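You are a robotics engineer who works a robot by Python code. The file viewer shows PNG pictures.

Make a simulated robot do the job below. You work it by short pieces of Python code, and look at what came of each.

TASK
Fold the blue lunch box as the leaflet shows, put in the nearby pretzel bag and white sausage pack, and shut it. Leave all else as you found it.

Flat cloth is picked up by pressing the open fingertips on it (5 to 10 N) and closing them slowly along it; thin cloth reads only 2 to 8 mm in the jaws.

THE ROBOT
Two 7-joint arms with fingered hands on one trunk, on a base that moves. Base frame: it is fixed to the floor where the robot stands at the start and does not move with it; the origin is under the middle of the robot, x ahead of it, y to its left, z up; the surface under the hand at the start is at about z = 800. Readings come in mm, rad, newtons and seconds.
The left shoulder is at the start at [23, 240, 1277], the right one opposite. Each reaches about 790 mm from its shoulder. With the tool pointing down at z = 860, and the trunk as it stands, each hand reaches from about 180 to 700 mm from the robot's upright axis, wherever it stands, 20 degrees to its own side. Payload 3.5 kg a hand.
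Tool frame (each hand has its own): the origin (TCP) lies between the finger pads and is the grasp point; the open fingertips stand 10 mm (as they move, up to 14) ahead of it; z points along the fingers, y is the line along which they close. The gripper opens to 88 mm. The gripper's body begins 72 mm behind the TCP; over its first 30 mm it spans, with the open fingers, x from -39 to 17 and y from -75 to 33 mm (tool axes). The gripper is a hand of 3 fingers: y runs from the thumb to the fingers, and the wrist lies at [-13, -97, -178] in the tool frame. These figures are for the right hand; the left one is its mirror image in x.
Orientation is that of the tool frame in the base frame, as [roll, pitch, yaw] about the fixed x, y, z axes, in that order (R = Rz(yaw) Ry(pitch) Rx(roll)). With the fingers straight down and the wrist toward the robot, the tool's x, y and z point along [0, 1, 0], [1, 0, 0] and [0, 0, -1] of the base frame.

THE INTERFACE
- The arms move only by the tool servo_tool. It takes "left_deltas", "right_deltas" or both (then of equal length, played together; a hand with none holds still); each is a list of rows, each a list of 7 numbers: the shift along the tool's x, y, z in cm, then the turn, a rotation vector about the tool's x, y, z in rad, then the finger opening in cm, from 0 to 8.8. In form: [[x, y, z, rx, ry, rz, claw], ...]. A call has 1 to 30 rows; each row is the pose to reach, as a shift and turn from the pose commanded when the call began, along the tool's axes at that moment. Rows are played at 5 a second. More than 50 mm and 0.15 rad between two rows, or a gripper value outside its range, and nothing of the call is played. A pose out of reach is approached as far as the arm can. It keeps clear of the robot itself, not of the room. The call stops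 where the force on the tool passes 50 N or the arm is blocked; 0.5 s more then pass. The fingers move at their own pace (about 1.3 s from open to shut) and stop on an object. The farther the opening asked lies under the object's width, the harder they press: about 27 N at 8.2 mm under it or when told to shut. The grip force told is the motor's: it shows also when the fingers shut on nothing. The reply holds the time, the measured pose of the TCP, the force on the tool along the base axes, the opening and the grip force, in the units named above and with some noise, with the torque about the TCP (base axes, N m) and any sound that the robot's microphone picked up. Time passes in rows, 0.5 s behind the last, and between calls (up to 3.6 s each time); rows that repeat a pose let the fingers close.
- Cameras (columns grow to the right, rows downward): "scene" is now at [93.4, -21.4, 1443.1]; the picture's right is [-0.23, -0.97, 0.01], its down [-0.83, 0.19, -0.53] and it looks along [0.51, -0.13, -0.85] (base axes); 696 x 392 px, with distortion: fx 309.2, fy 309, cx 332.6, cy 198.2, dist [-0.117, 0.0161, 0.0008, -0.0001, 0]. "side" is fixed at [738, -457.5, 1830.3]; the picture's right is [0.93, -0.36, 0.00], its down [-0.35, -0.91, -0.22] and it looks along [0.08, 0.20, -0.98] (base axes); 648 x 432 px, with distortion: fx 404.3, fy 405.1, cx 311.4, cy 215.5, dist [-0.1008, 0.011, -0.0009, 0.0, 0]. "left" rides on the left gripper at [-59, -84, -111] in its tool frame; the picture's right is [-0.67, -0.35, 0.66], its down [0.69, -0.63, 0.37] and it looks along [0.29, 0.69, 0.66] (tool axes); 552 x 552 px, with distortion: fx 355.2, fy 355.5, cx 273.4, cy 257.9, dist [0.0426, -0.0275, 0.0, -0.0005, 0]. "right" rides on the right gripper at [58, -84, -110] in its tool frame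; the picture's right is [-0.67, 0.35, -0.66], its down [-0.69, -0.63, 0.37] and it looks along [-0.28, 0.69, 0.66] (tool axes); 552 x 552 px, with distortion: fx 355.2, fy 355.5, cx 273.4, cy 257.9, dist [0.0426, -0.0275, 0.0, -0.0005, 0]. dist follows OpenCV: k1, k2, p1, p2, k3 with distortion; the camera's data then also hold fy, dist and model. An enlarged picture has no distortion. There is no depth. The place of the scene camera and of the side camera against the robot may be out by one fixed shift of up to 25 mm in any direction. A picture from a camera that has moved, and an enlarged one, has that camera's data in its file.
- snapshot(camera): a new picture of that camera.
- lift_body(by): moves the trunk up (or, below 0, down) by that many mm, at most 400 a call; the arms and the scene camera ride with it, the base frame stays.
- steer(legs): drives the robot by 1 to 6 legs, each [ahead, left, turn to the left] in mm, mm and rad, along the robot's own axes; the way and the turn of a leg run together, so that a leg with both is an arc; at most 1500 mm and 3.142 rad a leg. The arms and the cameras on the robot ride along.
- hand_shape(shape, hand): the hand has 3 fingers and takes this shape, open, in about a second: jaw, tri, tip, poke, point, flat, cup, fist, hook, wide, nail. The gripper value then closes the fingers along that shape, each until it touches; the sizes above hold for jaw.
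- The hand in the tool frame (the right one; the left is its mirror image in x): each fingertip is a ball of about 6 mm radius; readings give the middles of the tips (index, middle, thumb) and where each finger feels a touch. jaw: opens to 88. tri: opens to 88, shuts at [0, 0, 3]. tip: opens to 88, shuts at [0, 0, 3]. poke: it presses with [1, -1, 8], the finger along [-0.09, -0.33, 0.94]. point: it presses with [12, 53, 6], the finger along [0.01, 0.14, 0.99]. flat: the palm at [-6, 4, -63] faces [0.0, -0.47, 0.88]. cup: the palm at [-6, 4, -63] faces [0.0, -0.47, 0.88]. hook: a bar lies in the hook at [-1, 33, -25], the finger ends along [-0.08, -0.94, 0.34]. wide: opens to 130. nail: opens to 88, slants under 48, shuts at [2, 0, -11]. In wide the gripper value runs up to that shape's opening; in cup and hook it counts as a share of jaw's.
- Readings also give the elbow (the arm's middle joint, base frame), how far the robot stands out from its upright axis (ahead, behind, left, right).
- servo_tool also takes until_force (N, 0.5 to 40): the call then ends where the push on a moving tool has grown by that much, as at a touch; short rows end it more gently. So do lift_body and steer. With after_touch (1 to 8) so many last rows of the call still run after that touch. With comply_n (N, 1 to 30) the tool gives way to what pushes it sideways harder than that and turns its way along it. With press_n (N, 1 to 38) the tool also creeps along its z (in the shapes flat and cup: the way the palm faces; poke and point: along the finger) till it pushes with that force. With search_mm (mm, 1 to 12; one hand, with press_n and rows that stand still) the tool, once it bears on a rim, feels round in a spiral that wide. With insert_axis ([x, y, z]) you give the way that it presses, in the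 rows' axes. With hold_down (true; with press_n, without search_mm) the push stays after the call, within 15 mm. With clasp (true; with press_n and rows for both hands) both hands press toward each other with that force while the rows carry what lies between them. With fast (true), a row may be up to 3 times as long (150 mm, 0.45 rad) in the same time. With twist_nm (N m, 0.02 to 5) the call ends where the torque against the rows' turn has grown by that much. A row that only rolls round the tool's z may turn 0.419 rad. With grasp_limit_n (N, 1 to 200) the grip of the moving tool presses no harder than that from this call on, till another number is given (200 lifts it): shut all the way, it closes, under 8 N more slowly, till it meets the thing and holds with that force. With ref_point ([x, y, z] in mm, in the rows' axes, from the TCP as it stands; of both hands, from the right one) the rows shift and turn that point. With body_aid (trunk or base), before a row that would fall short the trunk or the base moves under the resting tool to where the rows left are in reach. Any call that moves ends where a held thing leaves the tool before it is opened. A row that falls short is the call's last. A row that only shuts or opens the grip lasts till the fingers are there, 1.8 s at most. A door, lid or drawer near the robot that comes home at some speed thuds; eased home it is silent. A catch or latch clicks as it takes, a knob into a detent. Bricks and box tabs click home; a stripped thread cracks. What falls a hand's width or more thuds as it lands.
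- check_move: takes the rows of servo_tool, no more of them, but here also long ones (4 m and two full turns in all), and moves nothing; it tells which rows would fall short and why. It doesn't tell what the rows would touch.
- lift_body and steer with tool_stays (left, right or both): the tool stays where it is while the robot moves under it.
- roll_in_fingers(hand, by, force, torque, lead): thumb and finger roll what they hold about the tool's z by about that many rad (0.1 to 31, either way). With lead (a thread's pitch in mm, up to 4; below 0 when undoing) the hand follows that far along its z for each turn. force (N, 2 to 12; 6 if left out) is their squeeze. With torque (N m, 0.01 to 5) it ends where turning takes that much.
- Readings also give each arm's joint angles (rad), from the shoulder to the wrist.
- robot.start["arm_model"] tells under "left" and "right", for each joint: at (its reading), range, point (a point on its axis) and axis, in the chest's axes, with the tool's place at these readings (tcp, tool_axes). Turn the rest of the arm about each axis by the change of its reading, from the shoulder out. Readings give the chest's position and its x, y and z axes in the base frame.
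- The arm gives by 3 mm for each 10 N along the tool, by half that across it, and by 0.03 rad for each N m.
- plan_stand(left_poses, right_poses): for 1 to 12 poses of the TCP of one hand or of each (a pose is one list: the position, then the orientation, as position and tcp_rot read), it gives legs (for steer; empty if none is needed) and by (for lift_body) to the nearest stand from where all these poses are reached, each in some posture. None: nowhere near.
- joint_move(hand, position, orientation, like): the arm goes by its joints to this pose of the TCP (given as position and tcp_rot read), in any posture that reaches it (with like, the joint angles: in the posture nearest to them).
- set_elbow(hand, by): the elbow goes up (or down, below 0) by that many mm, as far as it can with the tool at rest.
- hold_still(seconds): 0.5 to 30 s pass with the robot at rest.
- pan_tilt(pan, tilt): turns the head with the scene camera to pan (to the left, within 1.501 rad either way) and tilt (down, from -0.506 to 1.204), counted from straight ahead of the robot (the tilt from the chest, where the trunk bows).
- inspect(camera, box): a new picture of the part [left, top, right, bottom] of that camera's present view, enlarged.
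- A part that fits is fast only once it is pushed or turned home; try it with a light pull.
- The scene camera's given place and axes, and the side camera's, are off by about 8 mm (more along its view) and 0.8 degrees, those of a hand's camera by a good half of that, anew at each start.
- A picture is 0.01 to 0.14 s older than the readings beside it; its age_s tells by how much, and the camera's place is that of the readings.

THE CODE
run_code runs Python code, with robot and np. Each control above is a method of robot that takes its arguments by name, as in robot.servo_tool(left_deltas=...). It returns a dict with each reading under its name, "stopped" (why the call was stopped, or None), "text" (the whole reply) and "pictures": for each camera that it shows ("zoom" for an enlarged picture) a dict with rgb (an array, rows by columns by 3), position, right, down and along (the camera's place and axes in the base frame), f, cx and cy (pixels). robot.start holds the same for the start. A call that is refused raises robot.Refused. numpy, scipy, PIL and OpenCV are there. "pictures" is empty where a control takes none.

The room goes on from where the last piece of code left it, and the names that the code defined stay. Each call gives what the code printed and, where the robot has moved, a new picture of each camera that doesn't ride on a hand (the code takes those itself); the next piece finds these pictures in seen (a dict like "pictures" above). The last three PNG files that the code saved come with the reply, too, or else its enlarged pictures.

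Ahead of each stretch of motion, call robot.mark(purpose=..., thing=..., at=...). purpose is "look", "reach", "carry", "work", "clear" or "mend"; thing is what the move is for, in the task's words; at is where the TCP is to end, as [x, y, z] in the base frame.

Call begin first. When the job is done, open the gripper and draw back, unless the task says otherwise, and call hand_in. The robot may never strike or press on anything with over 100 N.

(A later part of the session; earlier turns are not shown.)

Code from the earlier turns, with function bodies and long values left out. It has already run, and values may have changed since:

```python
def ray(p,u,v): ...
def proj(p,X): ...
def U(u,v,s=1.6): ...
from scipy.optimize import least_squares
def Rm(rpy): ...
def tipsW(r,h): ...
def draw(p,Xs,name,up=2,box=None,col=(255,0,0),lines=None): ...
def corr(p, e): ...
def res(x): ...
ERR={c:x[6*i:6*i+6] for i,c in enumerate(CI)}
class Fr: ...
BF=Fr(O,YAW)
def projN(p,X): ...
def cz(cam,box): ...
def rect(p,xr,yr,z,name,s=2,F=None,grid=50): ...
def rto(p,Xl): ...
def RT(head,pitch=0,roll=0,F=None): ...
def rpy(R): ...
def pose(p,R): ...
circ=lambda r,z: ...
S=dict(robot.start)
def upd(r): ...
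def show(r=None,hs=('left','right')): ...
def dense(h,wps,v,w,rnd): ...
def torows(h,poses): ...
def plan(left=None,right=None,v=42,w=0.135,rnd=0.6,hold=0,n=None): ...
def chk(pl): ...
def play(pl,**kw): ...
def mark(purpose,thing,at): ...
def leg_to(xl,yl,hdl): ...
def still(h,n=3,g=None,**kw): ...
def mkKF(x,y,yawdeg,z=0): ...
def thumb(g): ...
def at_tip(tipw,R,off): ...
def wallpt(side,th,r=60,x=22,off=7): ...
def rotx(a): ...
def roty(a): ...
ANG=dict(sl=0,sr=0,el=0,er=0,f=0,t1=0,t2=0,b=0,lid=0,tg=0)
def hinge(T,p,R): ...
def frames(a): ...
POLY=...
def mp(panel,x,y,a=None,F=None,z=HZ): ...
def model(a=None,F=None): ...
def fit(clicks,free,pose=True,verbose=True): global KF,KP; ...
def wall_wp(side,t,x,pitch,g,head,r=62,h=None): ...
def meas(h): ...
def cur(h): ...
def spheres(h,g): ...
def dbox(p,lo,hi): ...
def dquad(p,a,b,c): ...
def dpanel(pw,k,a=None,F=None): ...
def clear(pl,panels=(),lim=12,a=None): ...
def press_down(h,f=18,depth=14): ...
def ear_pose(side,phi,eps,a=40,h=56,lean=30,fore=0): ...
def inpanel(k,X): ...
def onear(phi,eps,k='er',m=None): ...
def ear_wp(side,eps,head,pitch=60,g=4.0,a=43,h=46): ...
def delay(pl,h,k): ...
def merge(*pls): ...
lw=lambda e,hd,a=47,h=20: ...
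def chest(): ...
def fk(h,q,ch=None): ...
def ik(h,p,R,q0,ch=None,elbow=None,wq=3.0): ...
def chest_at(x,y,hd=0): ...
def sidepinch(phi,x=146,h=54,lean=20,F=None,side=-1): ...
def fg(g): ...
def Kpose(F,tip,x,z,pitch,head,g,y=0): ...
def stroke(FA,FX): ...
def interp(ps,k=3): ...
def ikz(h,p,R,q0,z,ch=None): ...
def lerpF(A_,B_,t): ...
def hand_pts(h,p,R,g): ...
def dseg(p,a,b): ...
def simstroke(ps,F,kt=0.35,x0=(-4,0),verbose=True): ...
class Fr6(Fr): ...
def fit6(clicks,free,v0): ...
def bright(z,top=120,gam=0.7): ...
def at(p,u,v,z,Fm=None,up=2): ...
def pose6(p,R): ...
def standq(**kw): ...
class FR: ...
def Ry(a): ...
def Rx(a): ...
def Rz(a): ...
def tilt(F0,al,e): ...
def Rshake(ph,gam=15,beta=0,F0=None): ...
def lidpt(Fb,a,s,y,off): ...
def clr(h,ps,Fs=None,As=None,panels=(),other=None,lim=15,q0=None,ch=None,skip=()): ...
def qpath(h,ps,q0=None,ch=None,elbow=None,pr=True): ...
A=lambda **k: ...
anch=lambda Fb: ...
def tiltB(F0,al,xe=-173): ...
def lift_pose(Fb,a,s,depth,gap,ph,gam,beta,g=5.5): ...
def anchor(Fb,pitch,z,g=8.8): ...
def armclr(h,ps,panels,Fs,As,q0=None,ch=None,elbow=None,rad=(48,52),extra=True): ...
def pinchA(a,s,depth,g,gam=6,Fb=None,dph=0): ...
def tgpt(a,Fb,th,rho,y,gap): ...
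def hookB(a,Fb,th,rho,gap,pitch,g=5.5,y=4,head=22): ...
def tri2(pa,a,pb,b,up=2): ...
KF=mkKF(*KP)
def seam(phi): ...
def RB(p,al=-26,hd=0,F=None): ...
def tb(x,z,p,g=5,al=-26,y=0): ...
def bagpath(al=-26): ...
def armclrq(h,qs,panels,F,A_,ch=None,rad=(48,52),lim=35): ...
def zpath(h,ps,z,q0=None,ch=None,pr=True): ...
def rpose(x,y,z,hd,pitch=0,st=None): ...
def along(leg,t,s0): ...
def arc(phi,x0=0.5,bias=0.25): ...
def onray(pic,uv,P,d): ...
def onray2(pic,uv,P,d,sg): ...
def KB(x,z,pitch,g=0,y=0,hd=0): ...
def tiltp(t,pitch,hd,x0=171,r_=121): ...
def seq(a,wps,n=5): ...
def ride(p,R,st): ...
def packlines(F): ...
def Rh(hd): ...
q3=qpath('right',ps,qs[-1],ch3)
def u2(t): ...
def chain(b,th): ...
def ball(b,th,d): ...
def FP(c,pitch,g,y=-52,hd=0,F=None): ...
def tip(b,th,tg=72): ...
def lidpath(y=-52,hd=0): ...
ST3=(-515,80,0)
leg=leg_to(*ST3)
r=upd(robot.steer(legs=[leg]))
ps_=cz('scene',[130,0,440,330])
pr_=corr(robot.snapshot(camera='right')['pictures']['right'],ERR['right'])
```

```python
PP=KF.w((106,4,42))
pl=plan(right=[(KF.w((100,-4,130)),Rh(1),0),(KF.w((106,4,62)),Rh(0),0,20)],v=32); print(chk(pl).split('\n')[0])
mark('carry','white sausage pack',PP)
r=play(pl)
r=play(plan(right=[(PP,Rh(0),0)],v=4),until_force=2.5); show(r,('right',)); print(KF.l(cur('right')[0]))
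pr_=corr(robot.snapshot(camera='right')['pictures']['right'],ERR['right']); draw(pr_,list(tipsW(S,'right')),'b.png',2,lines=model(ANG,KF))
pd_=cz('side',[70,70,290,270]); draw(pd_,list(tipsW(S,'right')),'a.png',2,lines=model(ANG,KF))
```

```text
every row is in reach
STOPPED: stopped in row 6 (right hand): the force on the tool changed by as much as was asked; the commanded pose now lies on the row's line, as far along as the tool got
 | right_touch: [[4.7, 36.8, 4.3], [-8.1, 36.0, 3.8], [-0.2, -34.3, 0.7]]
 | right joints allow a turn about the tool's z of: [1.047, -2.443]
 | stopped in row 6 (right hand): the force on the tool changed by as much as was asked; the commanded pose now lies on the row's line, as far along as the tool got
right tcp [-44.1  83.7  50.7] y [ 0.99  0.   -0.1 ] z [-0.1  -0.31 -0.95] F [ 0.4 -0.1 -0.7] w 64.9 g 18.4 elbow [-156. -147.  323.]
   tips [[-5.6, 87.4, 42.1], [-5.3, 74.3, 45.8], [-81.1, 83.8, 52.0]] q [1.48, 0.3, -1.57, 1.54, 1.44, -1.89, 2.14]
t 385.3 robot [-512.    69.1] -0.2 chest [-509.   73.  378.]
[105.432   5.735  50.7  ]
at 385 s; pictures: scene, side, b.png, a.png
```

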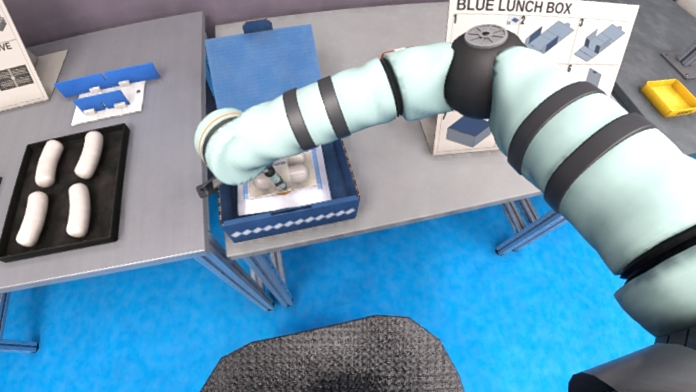

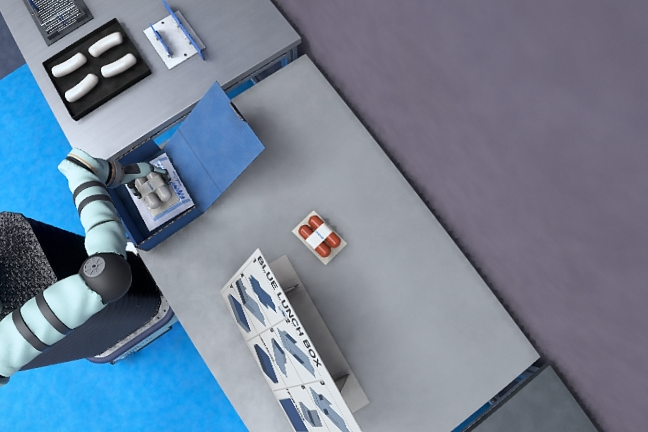

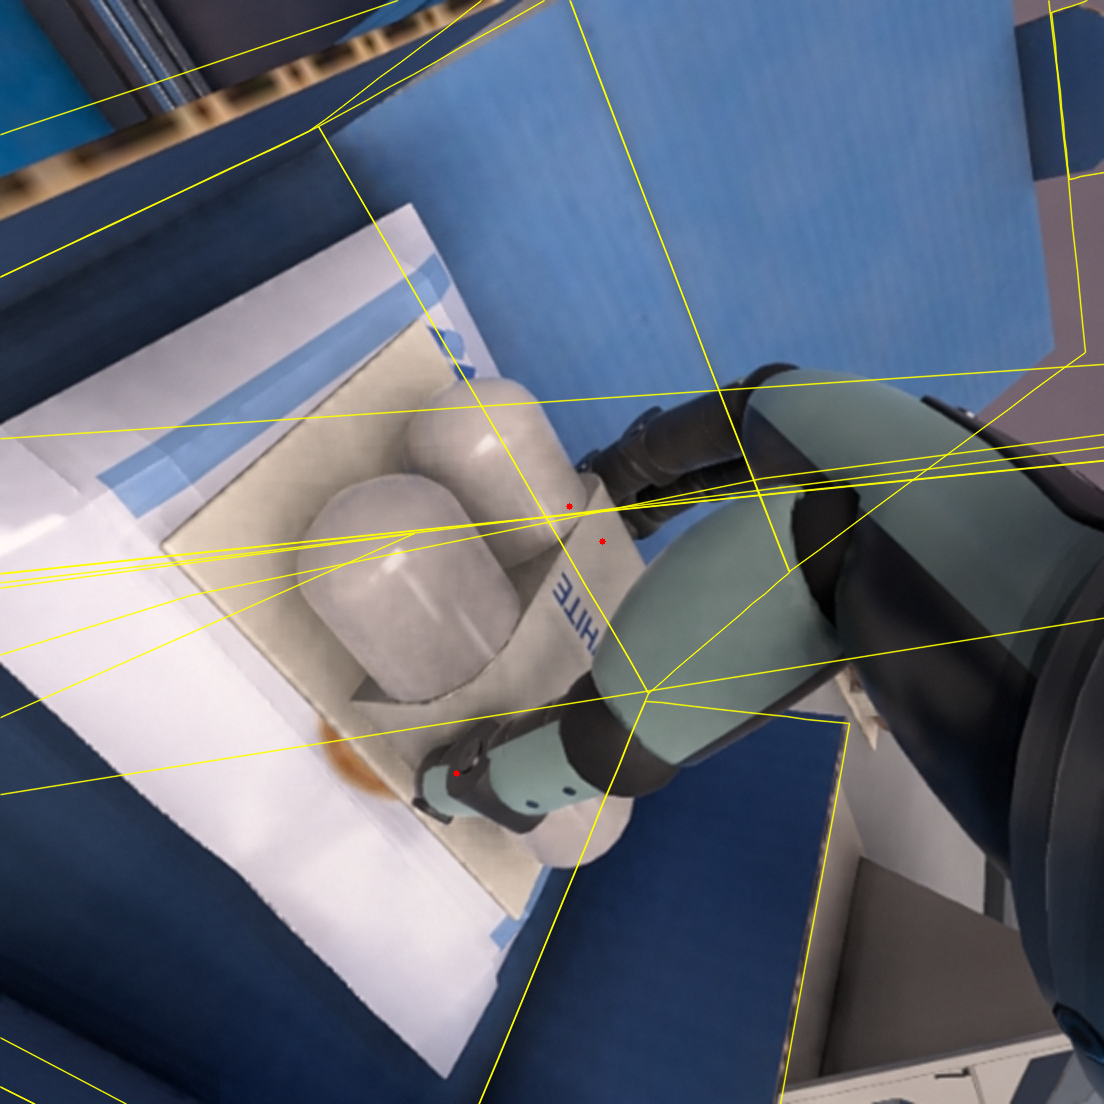

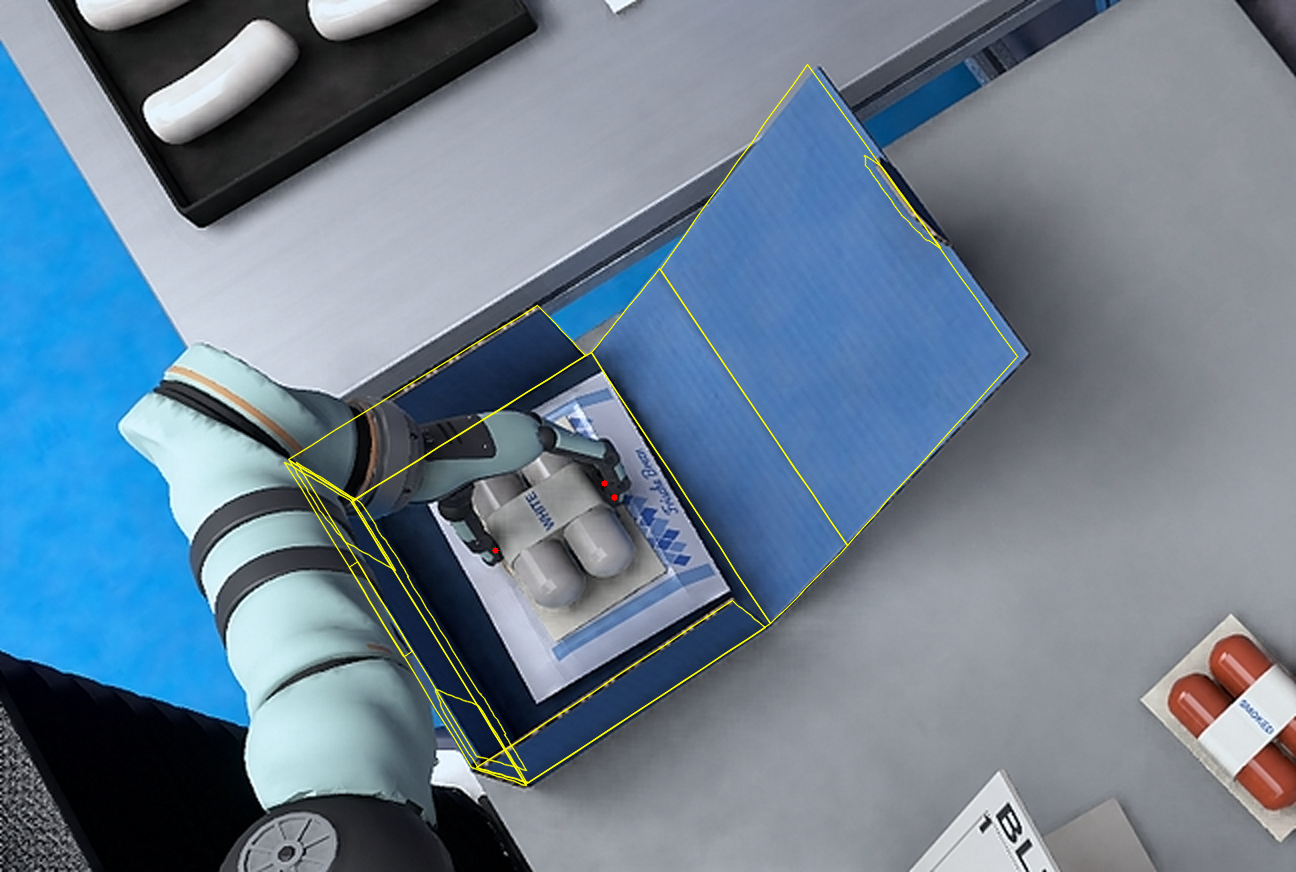

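```python
ps_=cz('scene',[180,0,380,120]); draw(ps_,[],'a.png',2,lines=model(ANG,KF))
print(tri2(pd_,(1029,354),pr_,(1054,347)), BF.l(mp('lid',434,-111.5)))
fit([(pd_,2,[('lid',434,111.5,820,67),('lid',434,-111.5,1029,354)]),(pr_,2,[('lid',434,-111.5,1054,347),('lid',434,-31,1033,181),('lid',434,31,1016,28)])],['b','lid'],pose=False)
print(KF.l(mp('lid',434,-55)))
```

```text
(array([244.4, -31.9, 138.7]), np.float64(0.6)) [236.752 -33.5   149.743]
pose [-149.5   78.     0. ] {'sl': 88.6, 'sr': 88.5, 'el': 90.0, 'er': 90.0, 'f': 90.0, 't1': 88.0, 't2': 92.0, 'b': 28.8, 'lid': 5.3, 'tg': 71.4} 
res [ 1.4  0.6  0.7  1.4  0.4  1.3  0.9  1.  -0.7 -2.4]
[393.707 -55.    138.621]
at 385 s; pictures: a.png
```

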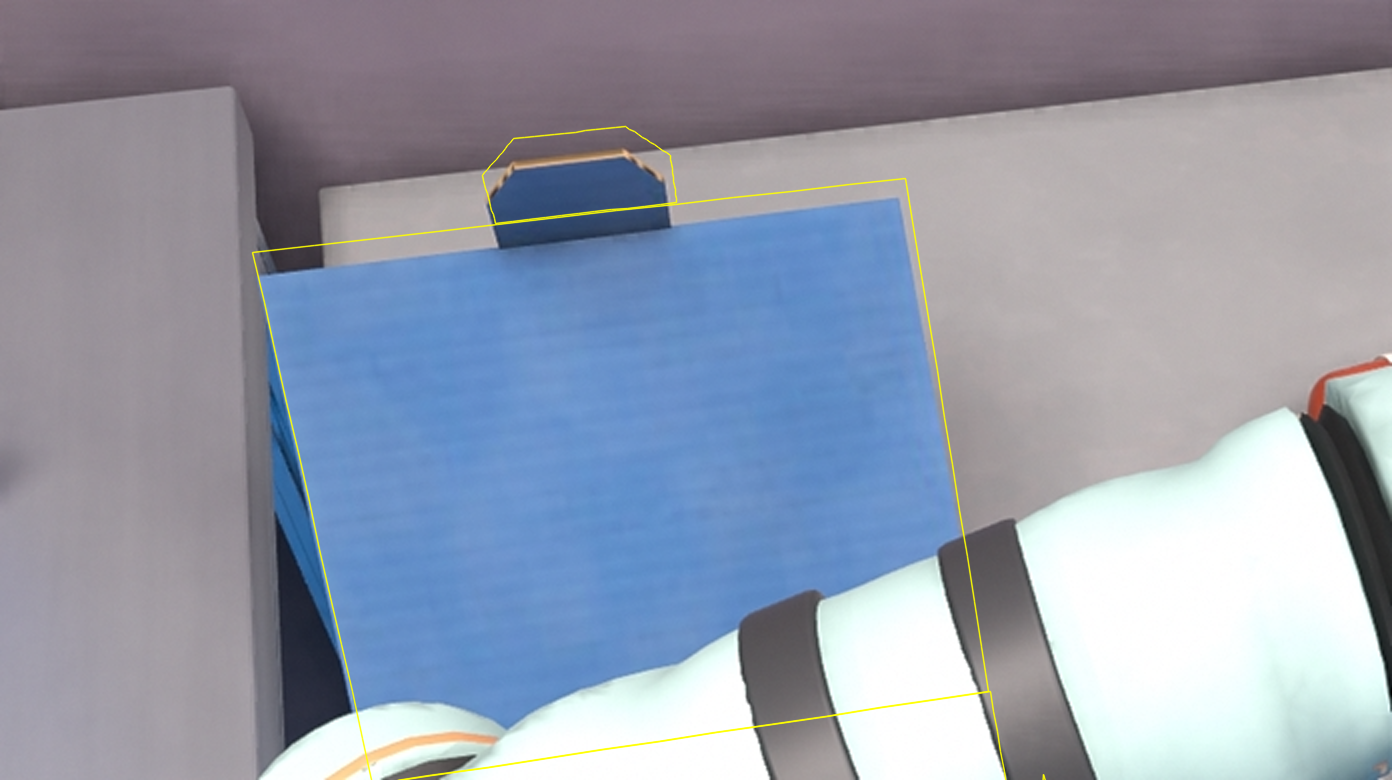

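```python
def FP(c,pitch,g,y=-52,hd=0,al=0,F=None):
    F=F or KF; R=RT(hd,pitch,F=F)@Ry(al); return (at_tip(F.w((c[0],y,c[1])),R,fg(g)+[-2,0,0]),R,g)
E0=np.array([393.7,138.6]); q=np.array(S['right_joint angles']); sh=fk('right',q)[2][1]; print(BF.l(sh))
for pit,g,y,hd,al in [(12,7.5,-55,0,0),(12,7.5,-58,0,22),(12,7.5,-62,8,25),(14,8.0,-62,0,30),(10,7,-60,0,30)]:
    P=FP(E0+[11,-12],pit,g,y,hd,al); w=P[0]+P[1]@[-13,-97,-178]
    print((pit,g,y,hd,al),'dist',np.linalg.norm(w-sh).round(0),'thumb-lid',round(dpanel(P[0]+P[1]@thumb(g),'lid',ANG,KF)-7.5,1),KF.l(P[0]+P[1]@thumb(g)).round(0))
    pl=plan(right=[(KF.w((115,0,125)),Rh(0),8),FP(E0+[-60,60],pit,g,y,hd,al),FP(E0+[12,25],pit,g,y,hd,al),P]); print('   ',chk(pl).split('\n')[0][:150]); qs=qpath('right',pl['right'],pr=False); print('   ',qs[-1].round(2),BF.l(fk('right',qs[-1])[2][3]).round(0))
```

```text
[-449.315 -161.248  390.848]
(12, 7.5, -55, 0, 0) dist 569.0 thumb-lid 8.7 [319. -53. 109.]
    every row is in reach
    [ 1.49  0.31 -1.37  0.72  1.03 -0.92  1.32] [-153. -145.  334.]
(12, 7.5, -58, 0, 22) dist 559.0 thumb-lid 9.3 [319. -56. 110.]
    every row is in reach
    [ 1.36  0.46 -1.23  0.84  1.14 -0.6   1.14] [-159. -200.  313.]
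(12, 7.5, -62, 8, 25) dist 569.0 thumb-lid 9.1 [320. -72. 110.]
    every row is in reach
    [ 1.3   0.45 -1.05  0.73  1.53 -0.57  0.52] [-164. -201.  300.]
(14, 8.0, -62, 0, 30) dist 556.0 thumb-lid 8.4 [315. -61. 106.]
    every row is in reach
    [ 1.32  0.52 -1.26  0.87  1.21 -0.4   1.05] [-164. -218.  307.]
(10, 7, -60, 0, 30) dist 566.0 thumb-lid 10.3 [324. -59. 114.]
    every row is in reach
    [ 1.32  0.45 -1.11  0.77  1.39 -0.54  0.84] [-163. -201.  302.]
at 385 s; pictures: scene, side
```

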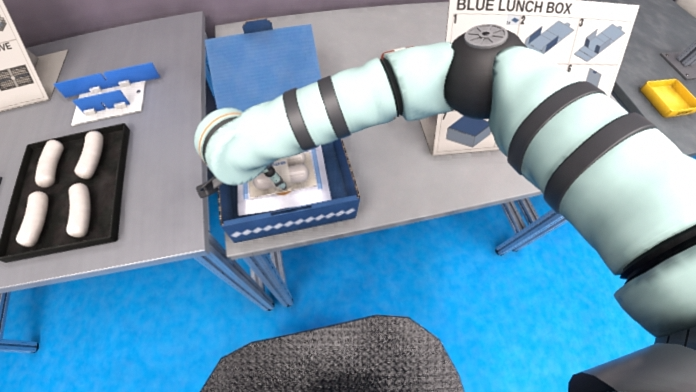

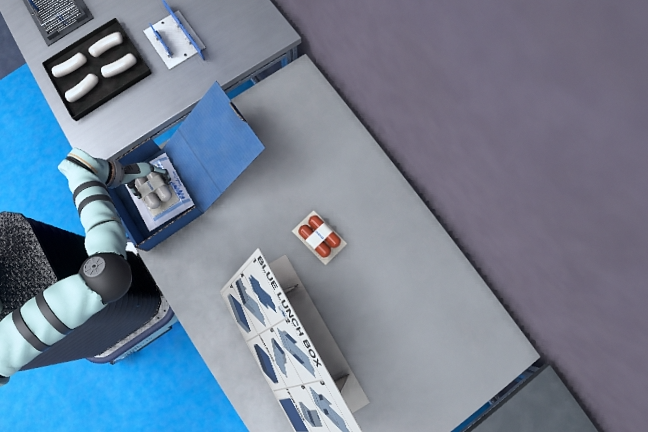

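```python
YL=-55
p,R=cur('right')
HK=FP(E0+[12,-12],12,7.5,YL,0,8)
wp=[(p+[0,0,45],R,8.4,16),(KF.w((150,-15,150)),RT(0,0,F=KF)@Ry(-10),8),FP(E0+[-40,55],12,7.5,YL,0,8),(*FP(E0+[14,22],12,7.5,YL,0,8),25),(*HK,12)]
pl=plan(right=wp,v=40); c=chk(pl); print(len(pl['right']),c.split('\n')[0]); clr('right',pl['right'],KF,ANG,('lid','b','tg','sr','f'),lim=20); armclr('right',pl['right'],('sr','f','lid'),KF,ANG)
mark('clear','white sausage pack',wp[0][0])
r=still('right',1,g=8.4,grasp_limit_n=200)
mark('reach','blue lunch box lid',HK[0])
r=play(pl); show(r,('right',)); print(KF.l(tipsW(S,'right')).round(1))
pr_=corr(robot.snapshot(camera='right')['pictures']['right'],ERR['right']); draw(pr_,list(tipsW(S,'right')),'b.png',2)
pd_=cz('side',[70,70,290,270]); draw(pd_,list(tipsW(S,'right')),'a.png',2,lines=model(ANG,KF))
```

```text
18 every row is in reach
right 18 near: {'idx-tg': (11.4, 13), 'idx-lid': (5.2, 16), 'mid-lid': (6.7, 15), 'pip-tg': (15.2, 17), 'thumb-lid': (8.9, 17), 'pip-lid': (9.0, 17)}
right arm near: {}
 | right joints allow a turn about the tool's z of: [0.524, -0.349]
right tcp [212.8  23.4 120.9] y [0.98 0.   0.21] z [ 0.2   0.14 -0.97] F [-0.1  0.1  1.1] w 75.4 g 0.0 elbow [-154. -170.  325.]
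   tips [[254.6, 28.6, 127.4], [257.0, 15.1, 125.1], [170.1, 24.2, 109.5]] q [1.43, 0.38, -1.27, 0.79, 1.02, -0.84, 1.27]
t 390.6 robot [-512.    69.1] -0.2 chest [-509.   73.  378.]
[[404.1 -49.4 127.4]
 [406.5 -62.9 125.1]
 [319.6 -53.8 109.5]]
at 391 s; pictures: scene, side, b.png, a.png
```

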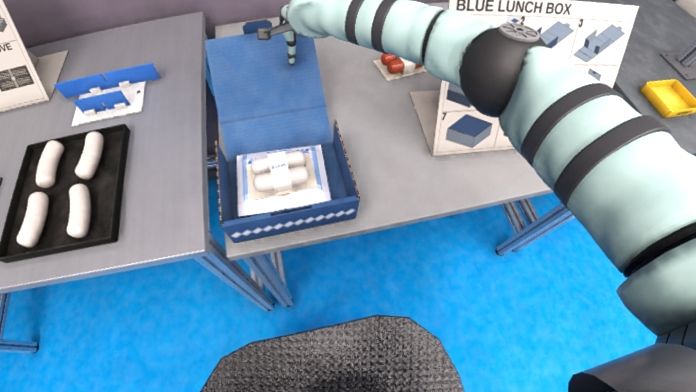

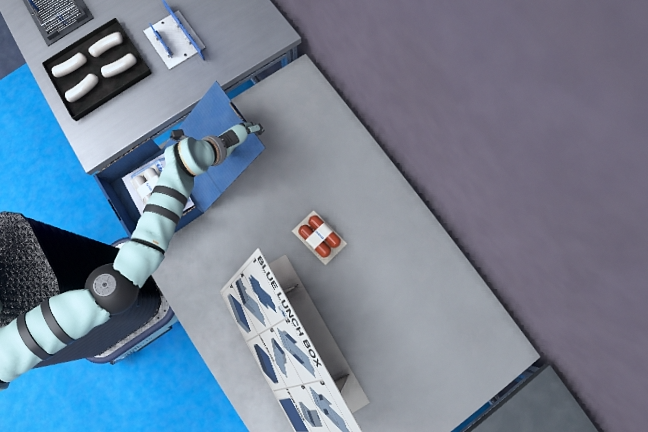

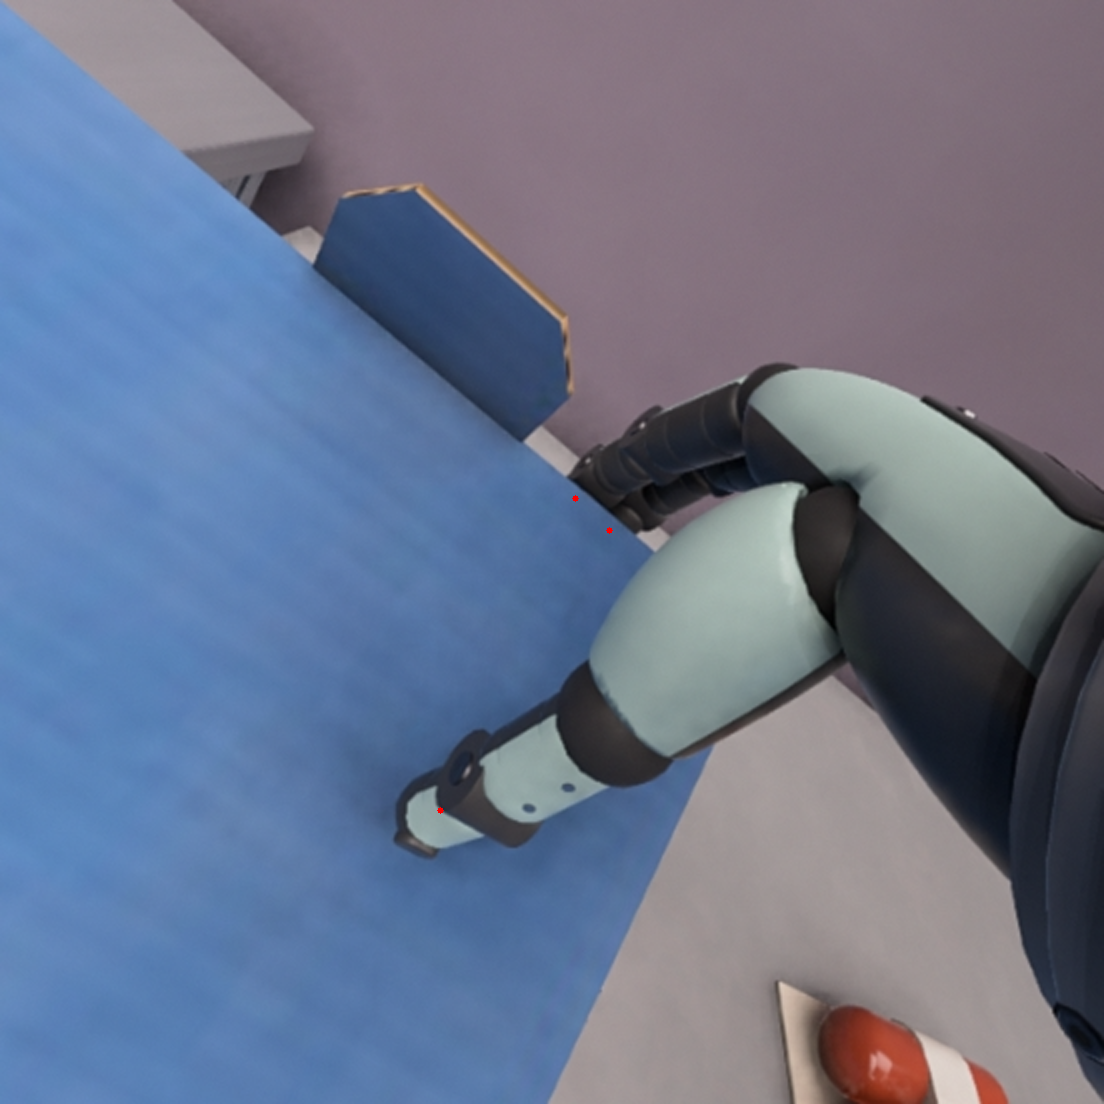

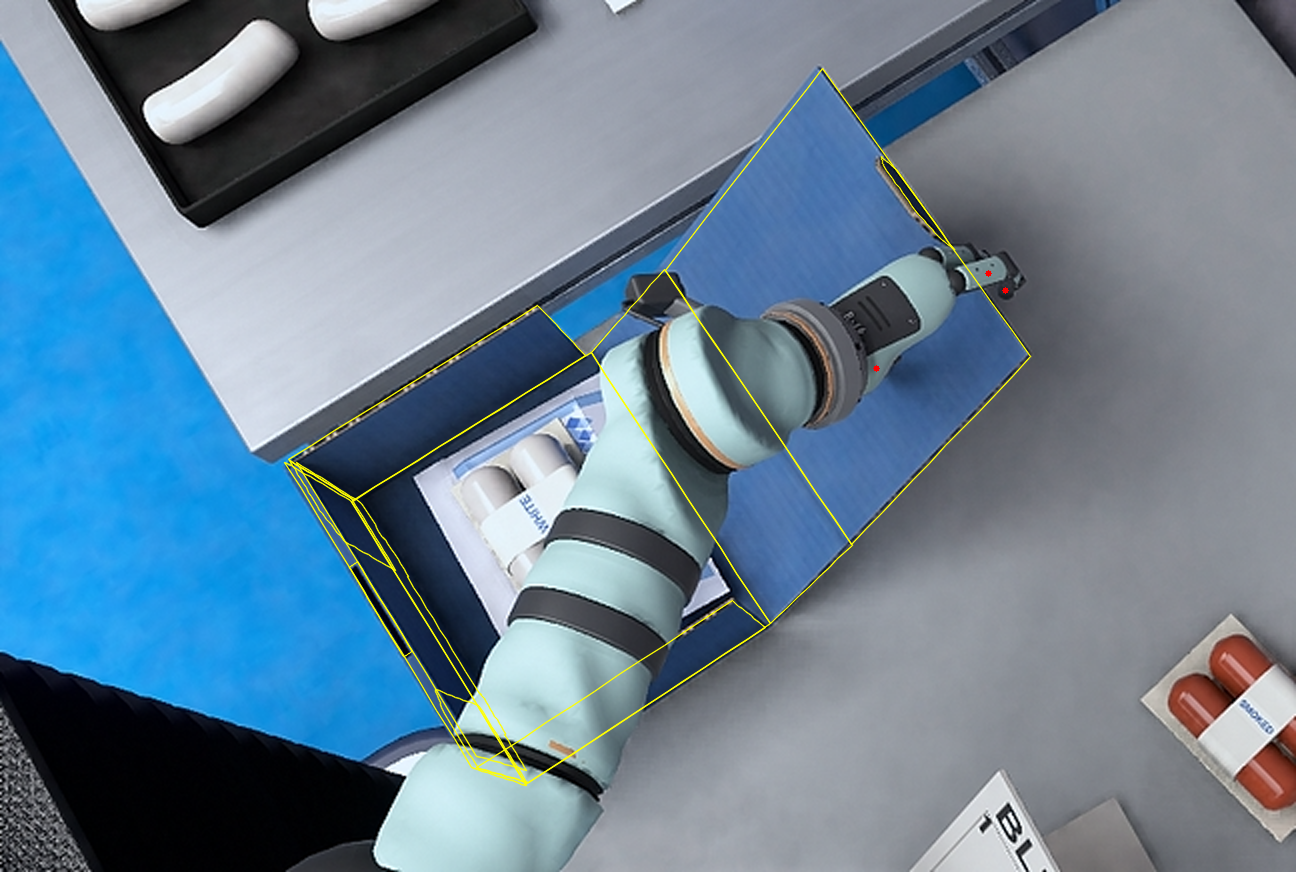

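```python
wp=[(*FP(E0+[6,-12],12,7.5,YL,0,8),8)]+[FP(chain(b,th)[1]+[5,-13],12,g,YL,0,al) for b,th,g,al in[(38,45,7.3,7),(50,60,6.8,5)]]
wp+=[FP(ball(b,th,d),p_,g,YL,hd,al) for b,th,d,p_,g,hd,al in[(64,77,18,12,6.2,0,2),(77,96,25,13,5.5,0,0),(84,113,31,15,5,1,0)]]
pl=plan(right=wp,v=18,rnd=0.5); c=chk(pl); print(len(pl['right']),c.split('\n')[0])
mark('work','blue lunch box lid',wp[-1][0])
r=play(pl); show(r,('right',)); print(KF.l(tipsW(S,'right')).round(1))
ANG.update(b=84.,lid=29.)
pr_=corr(robot.snapshot(camera='right')['pictures']['right'],ERR['right']); draw(pr_,list(tipsW(S,'right')),'b.png',2)
pd_=cz('side',[50,70,270,270]); draw(pd_,list(tipsW(S,'right')),'a.png',2,lines=model(ANG,KF))
ps_=cz('scene',[150,0,420,270]); draw(ps_,list(tipsW(S,'right')),'c.png',2,lines=model(ANG,KF))
```

```text
18 every row is in reach
 | right_touch: [-, [-8.8, 26.8, 2.8], -]
 | right joints allow a turn about the tool's z of: [0.349, -5.76]
right tcp [-42.   25.6 212.9] y [0.96 0.01 0.26] z [ 0.26  0.01 -0.96] F [0.9 0.4 0.7] w 50.4 g 0.1 elbow [-170. -275.  391.]
   tips [[-8.9, 30.9, 217.5], [-9.9, 16.9, 218.9], [-70.4, 24.9, 201.9]] q [1.52, 0.78, -1.36, 2.2, 1.25, -1.98, 2.39]
t 394.7 robot [-512.    69.1] -0.2 chest [-509.   74.  381.]
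[[140.6 -47.1 217.5]
 [139.6 -61.1 218.9]
 [ 79.1 -53.1 201.9]]
at 395 s; pictures: scene, side, b.png, a.png, c.png
```

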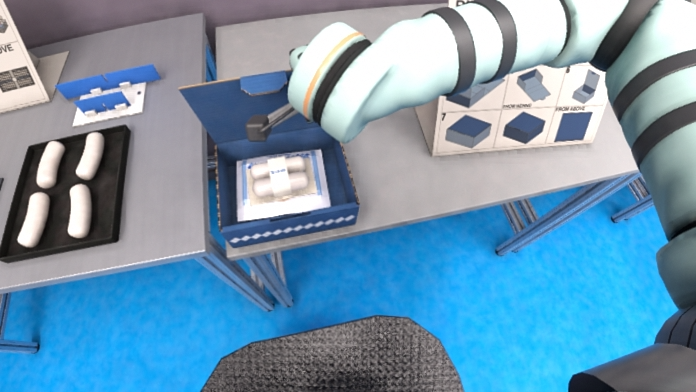

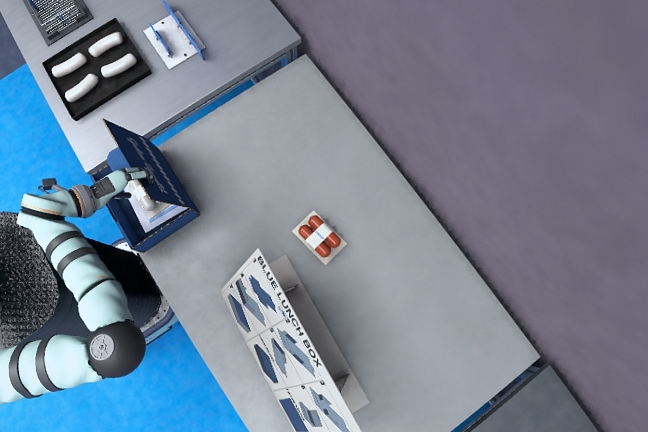

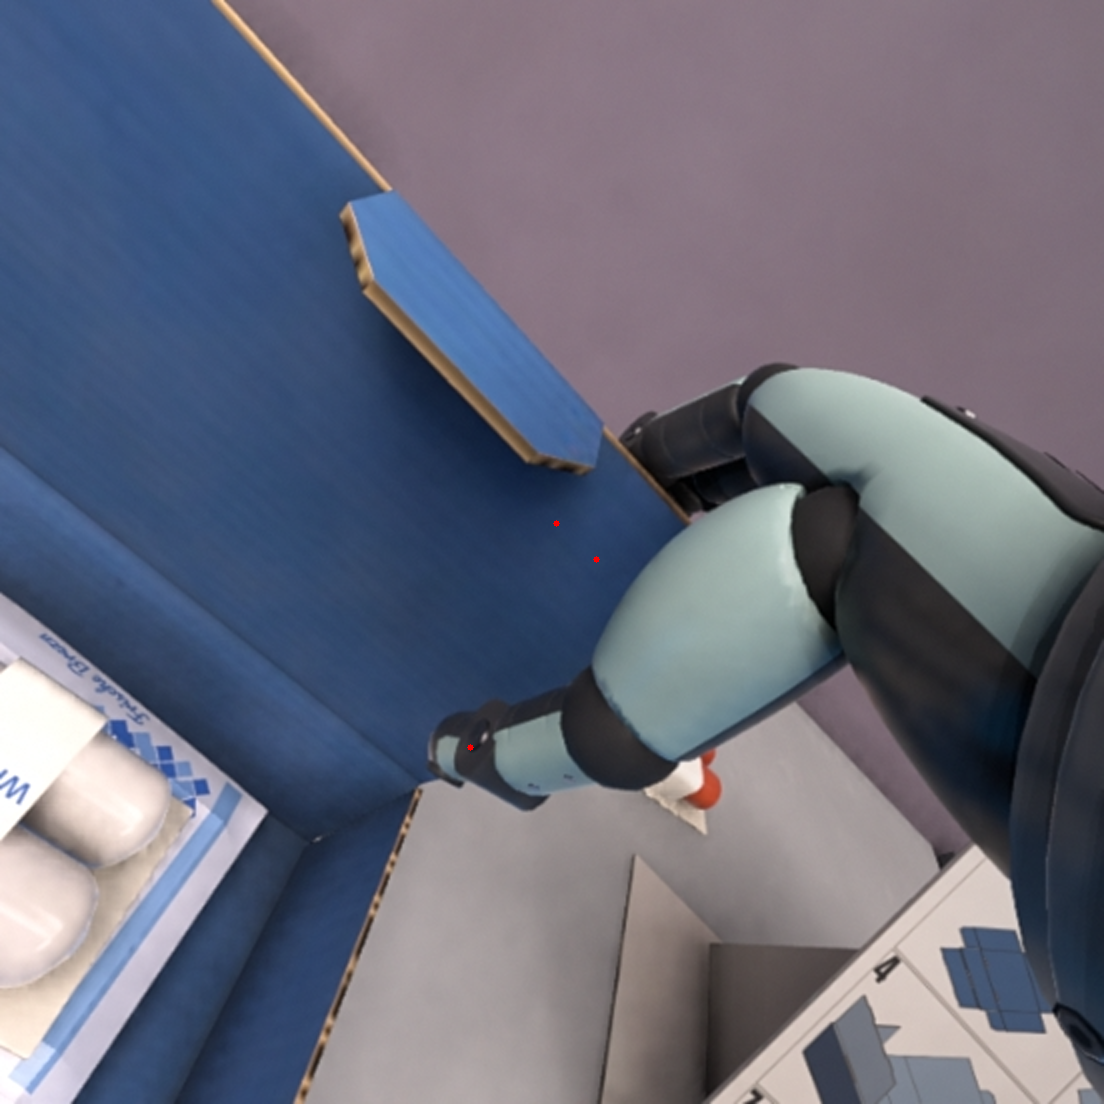

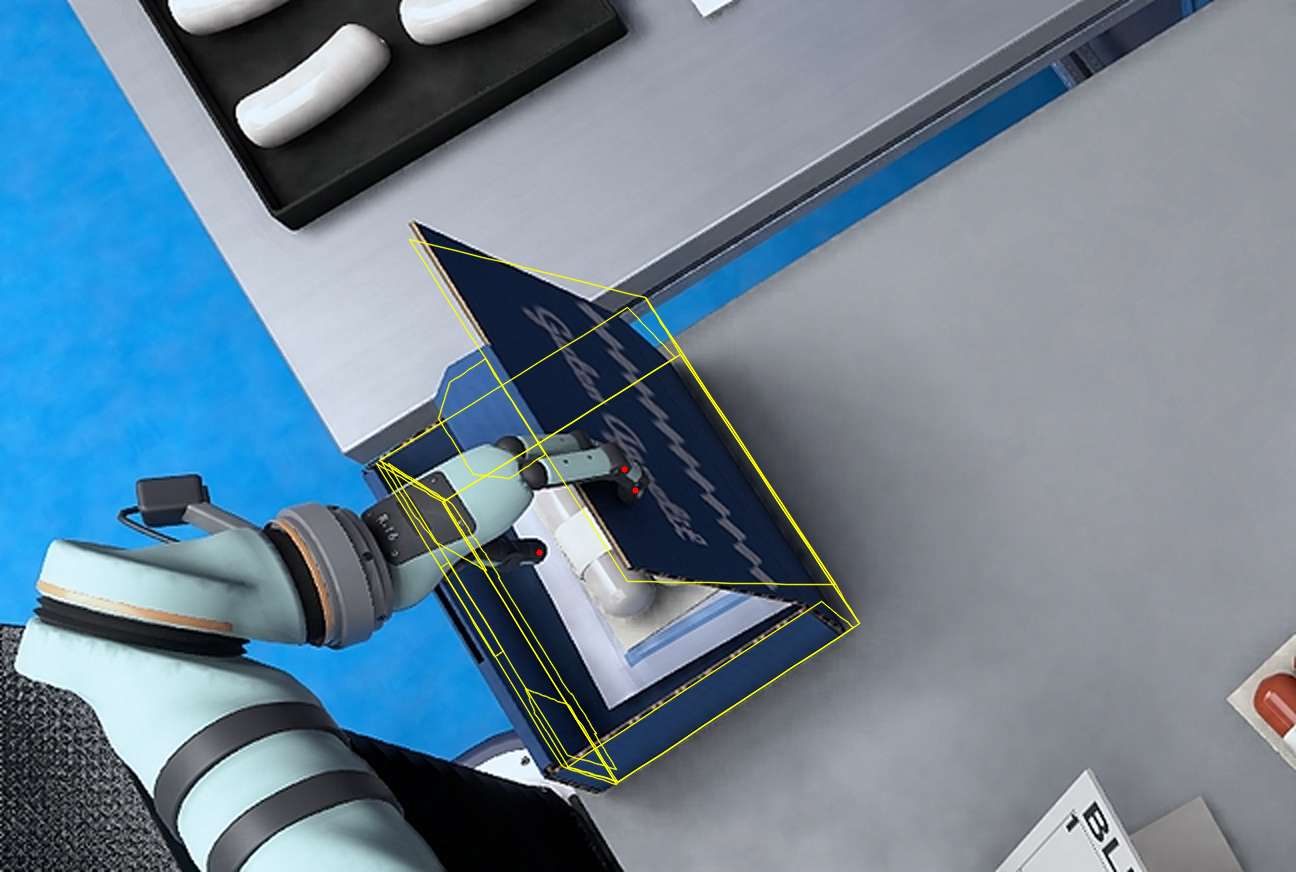

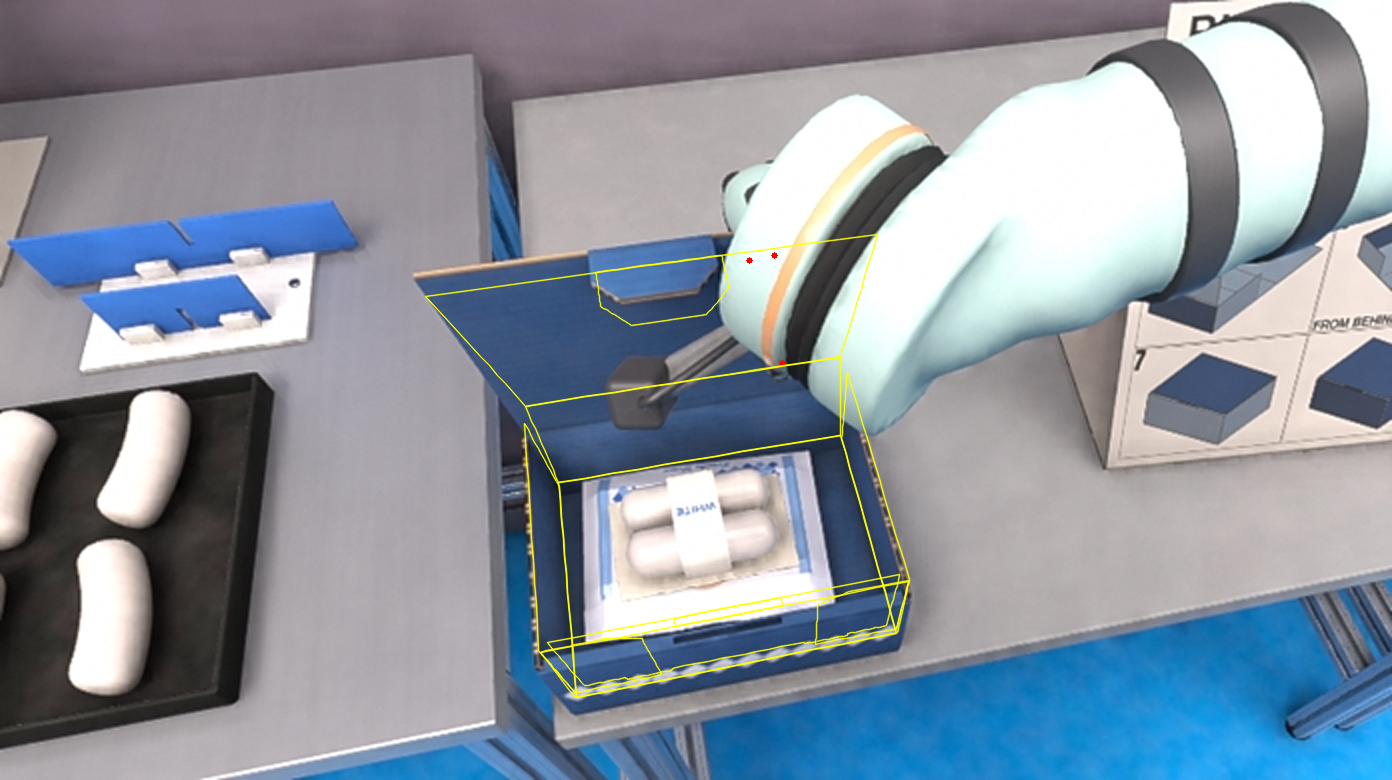

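```python
fit([(pd_,2,[('sl',0.5,189.5,366,469),('sr',0.5,-189.5,549,773),('base',177,-112,843,630),('lid',434,111.5,414,221),('lid',434,-111.5,630,567)]),
     (ps_,2,[('sl',0.5,189.5,537,668),('sr',0.5,-189.5,910,596),('base',-1.5,112,575,712),('base',-1.5,-112,900,648),('lid',434,111.5,415,275)]),
     (pr_,2,[('lid',434,31,391,190),('lid',434,-31,604,426),('sr',173,-189.5,418,790)])],['b','lid'])
draw(pr_,list(tipsW(S,'right')),'b.png',2,lines=[l for l,k in zip(model(ANG,KF),POLY) if k in('lid','tg','b','sr')])
draw(pd_,list(tipsW(S,'right')),'a.png',2,lines=model(ANG,KF)); draw(ps_,list(tipsW(S,'right')),'c.png',2,lines=model(ANG,KF))
print(KF.l(tipsW(S,'right')).round(1),[inpanel(t,'lid') for t in tipsW(S,'right')])
```

```text
pose [-160.2   79.6   -0.1] {'sl': 88.6, 'sr': 88.5, 'el': 90.0, 'er': 90.0, 'f': 90.0, 't1': 88.0, 't2': 92.0, 'b': 85.2, 'lid': 21.0, 'tg': 71.4} 
res [-2.4 -1.   0.1  1.2  0.   0.8 -0.5  1.1  0.9  0.  -0.2 -0.6  0.7 -0.9  0.  -0.2 -1.5 -0.9  0.3 -0.7 -2.  -2.1 -0.5 -0.4  1.2  1.4]
Traceback (most recent call last):
  File "code187", line 6, in <module>
    print(KF.l(tipsW(S,'right')).round(1),[inpanel(t,'lid') for t in tipsW(S,'right')])
                                           ~~~~~~~^^^^^^^^^
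  File "code41", line 6, in inpanel
    Rr,t=frames(ANG)[k]; return (KF.l(X)-t)@Rr
         ~~~~~~~~~~~^^^
TypeError: unhashable type: 'numpy.ndarray'
at 395 s; pictures: b.png, a.png, c.png
```

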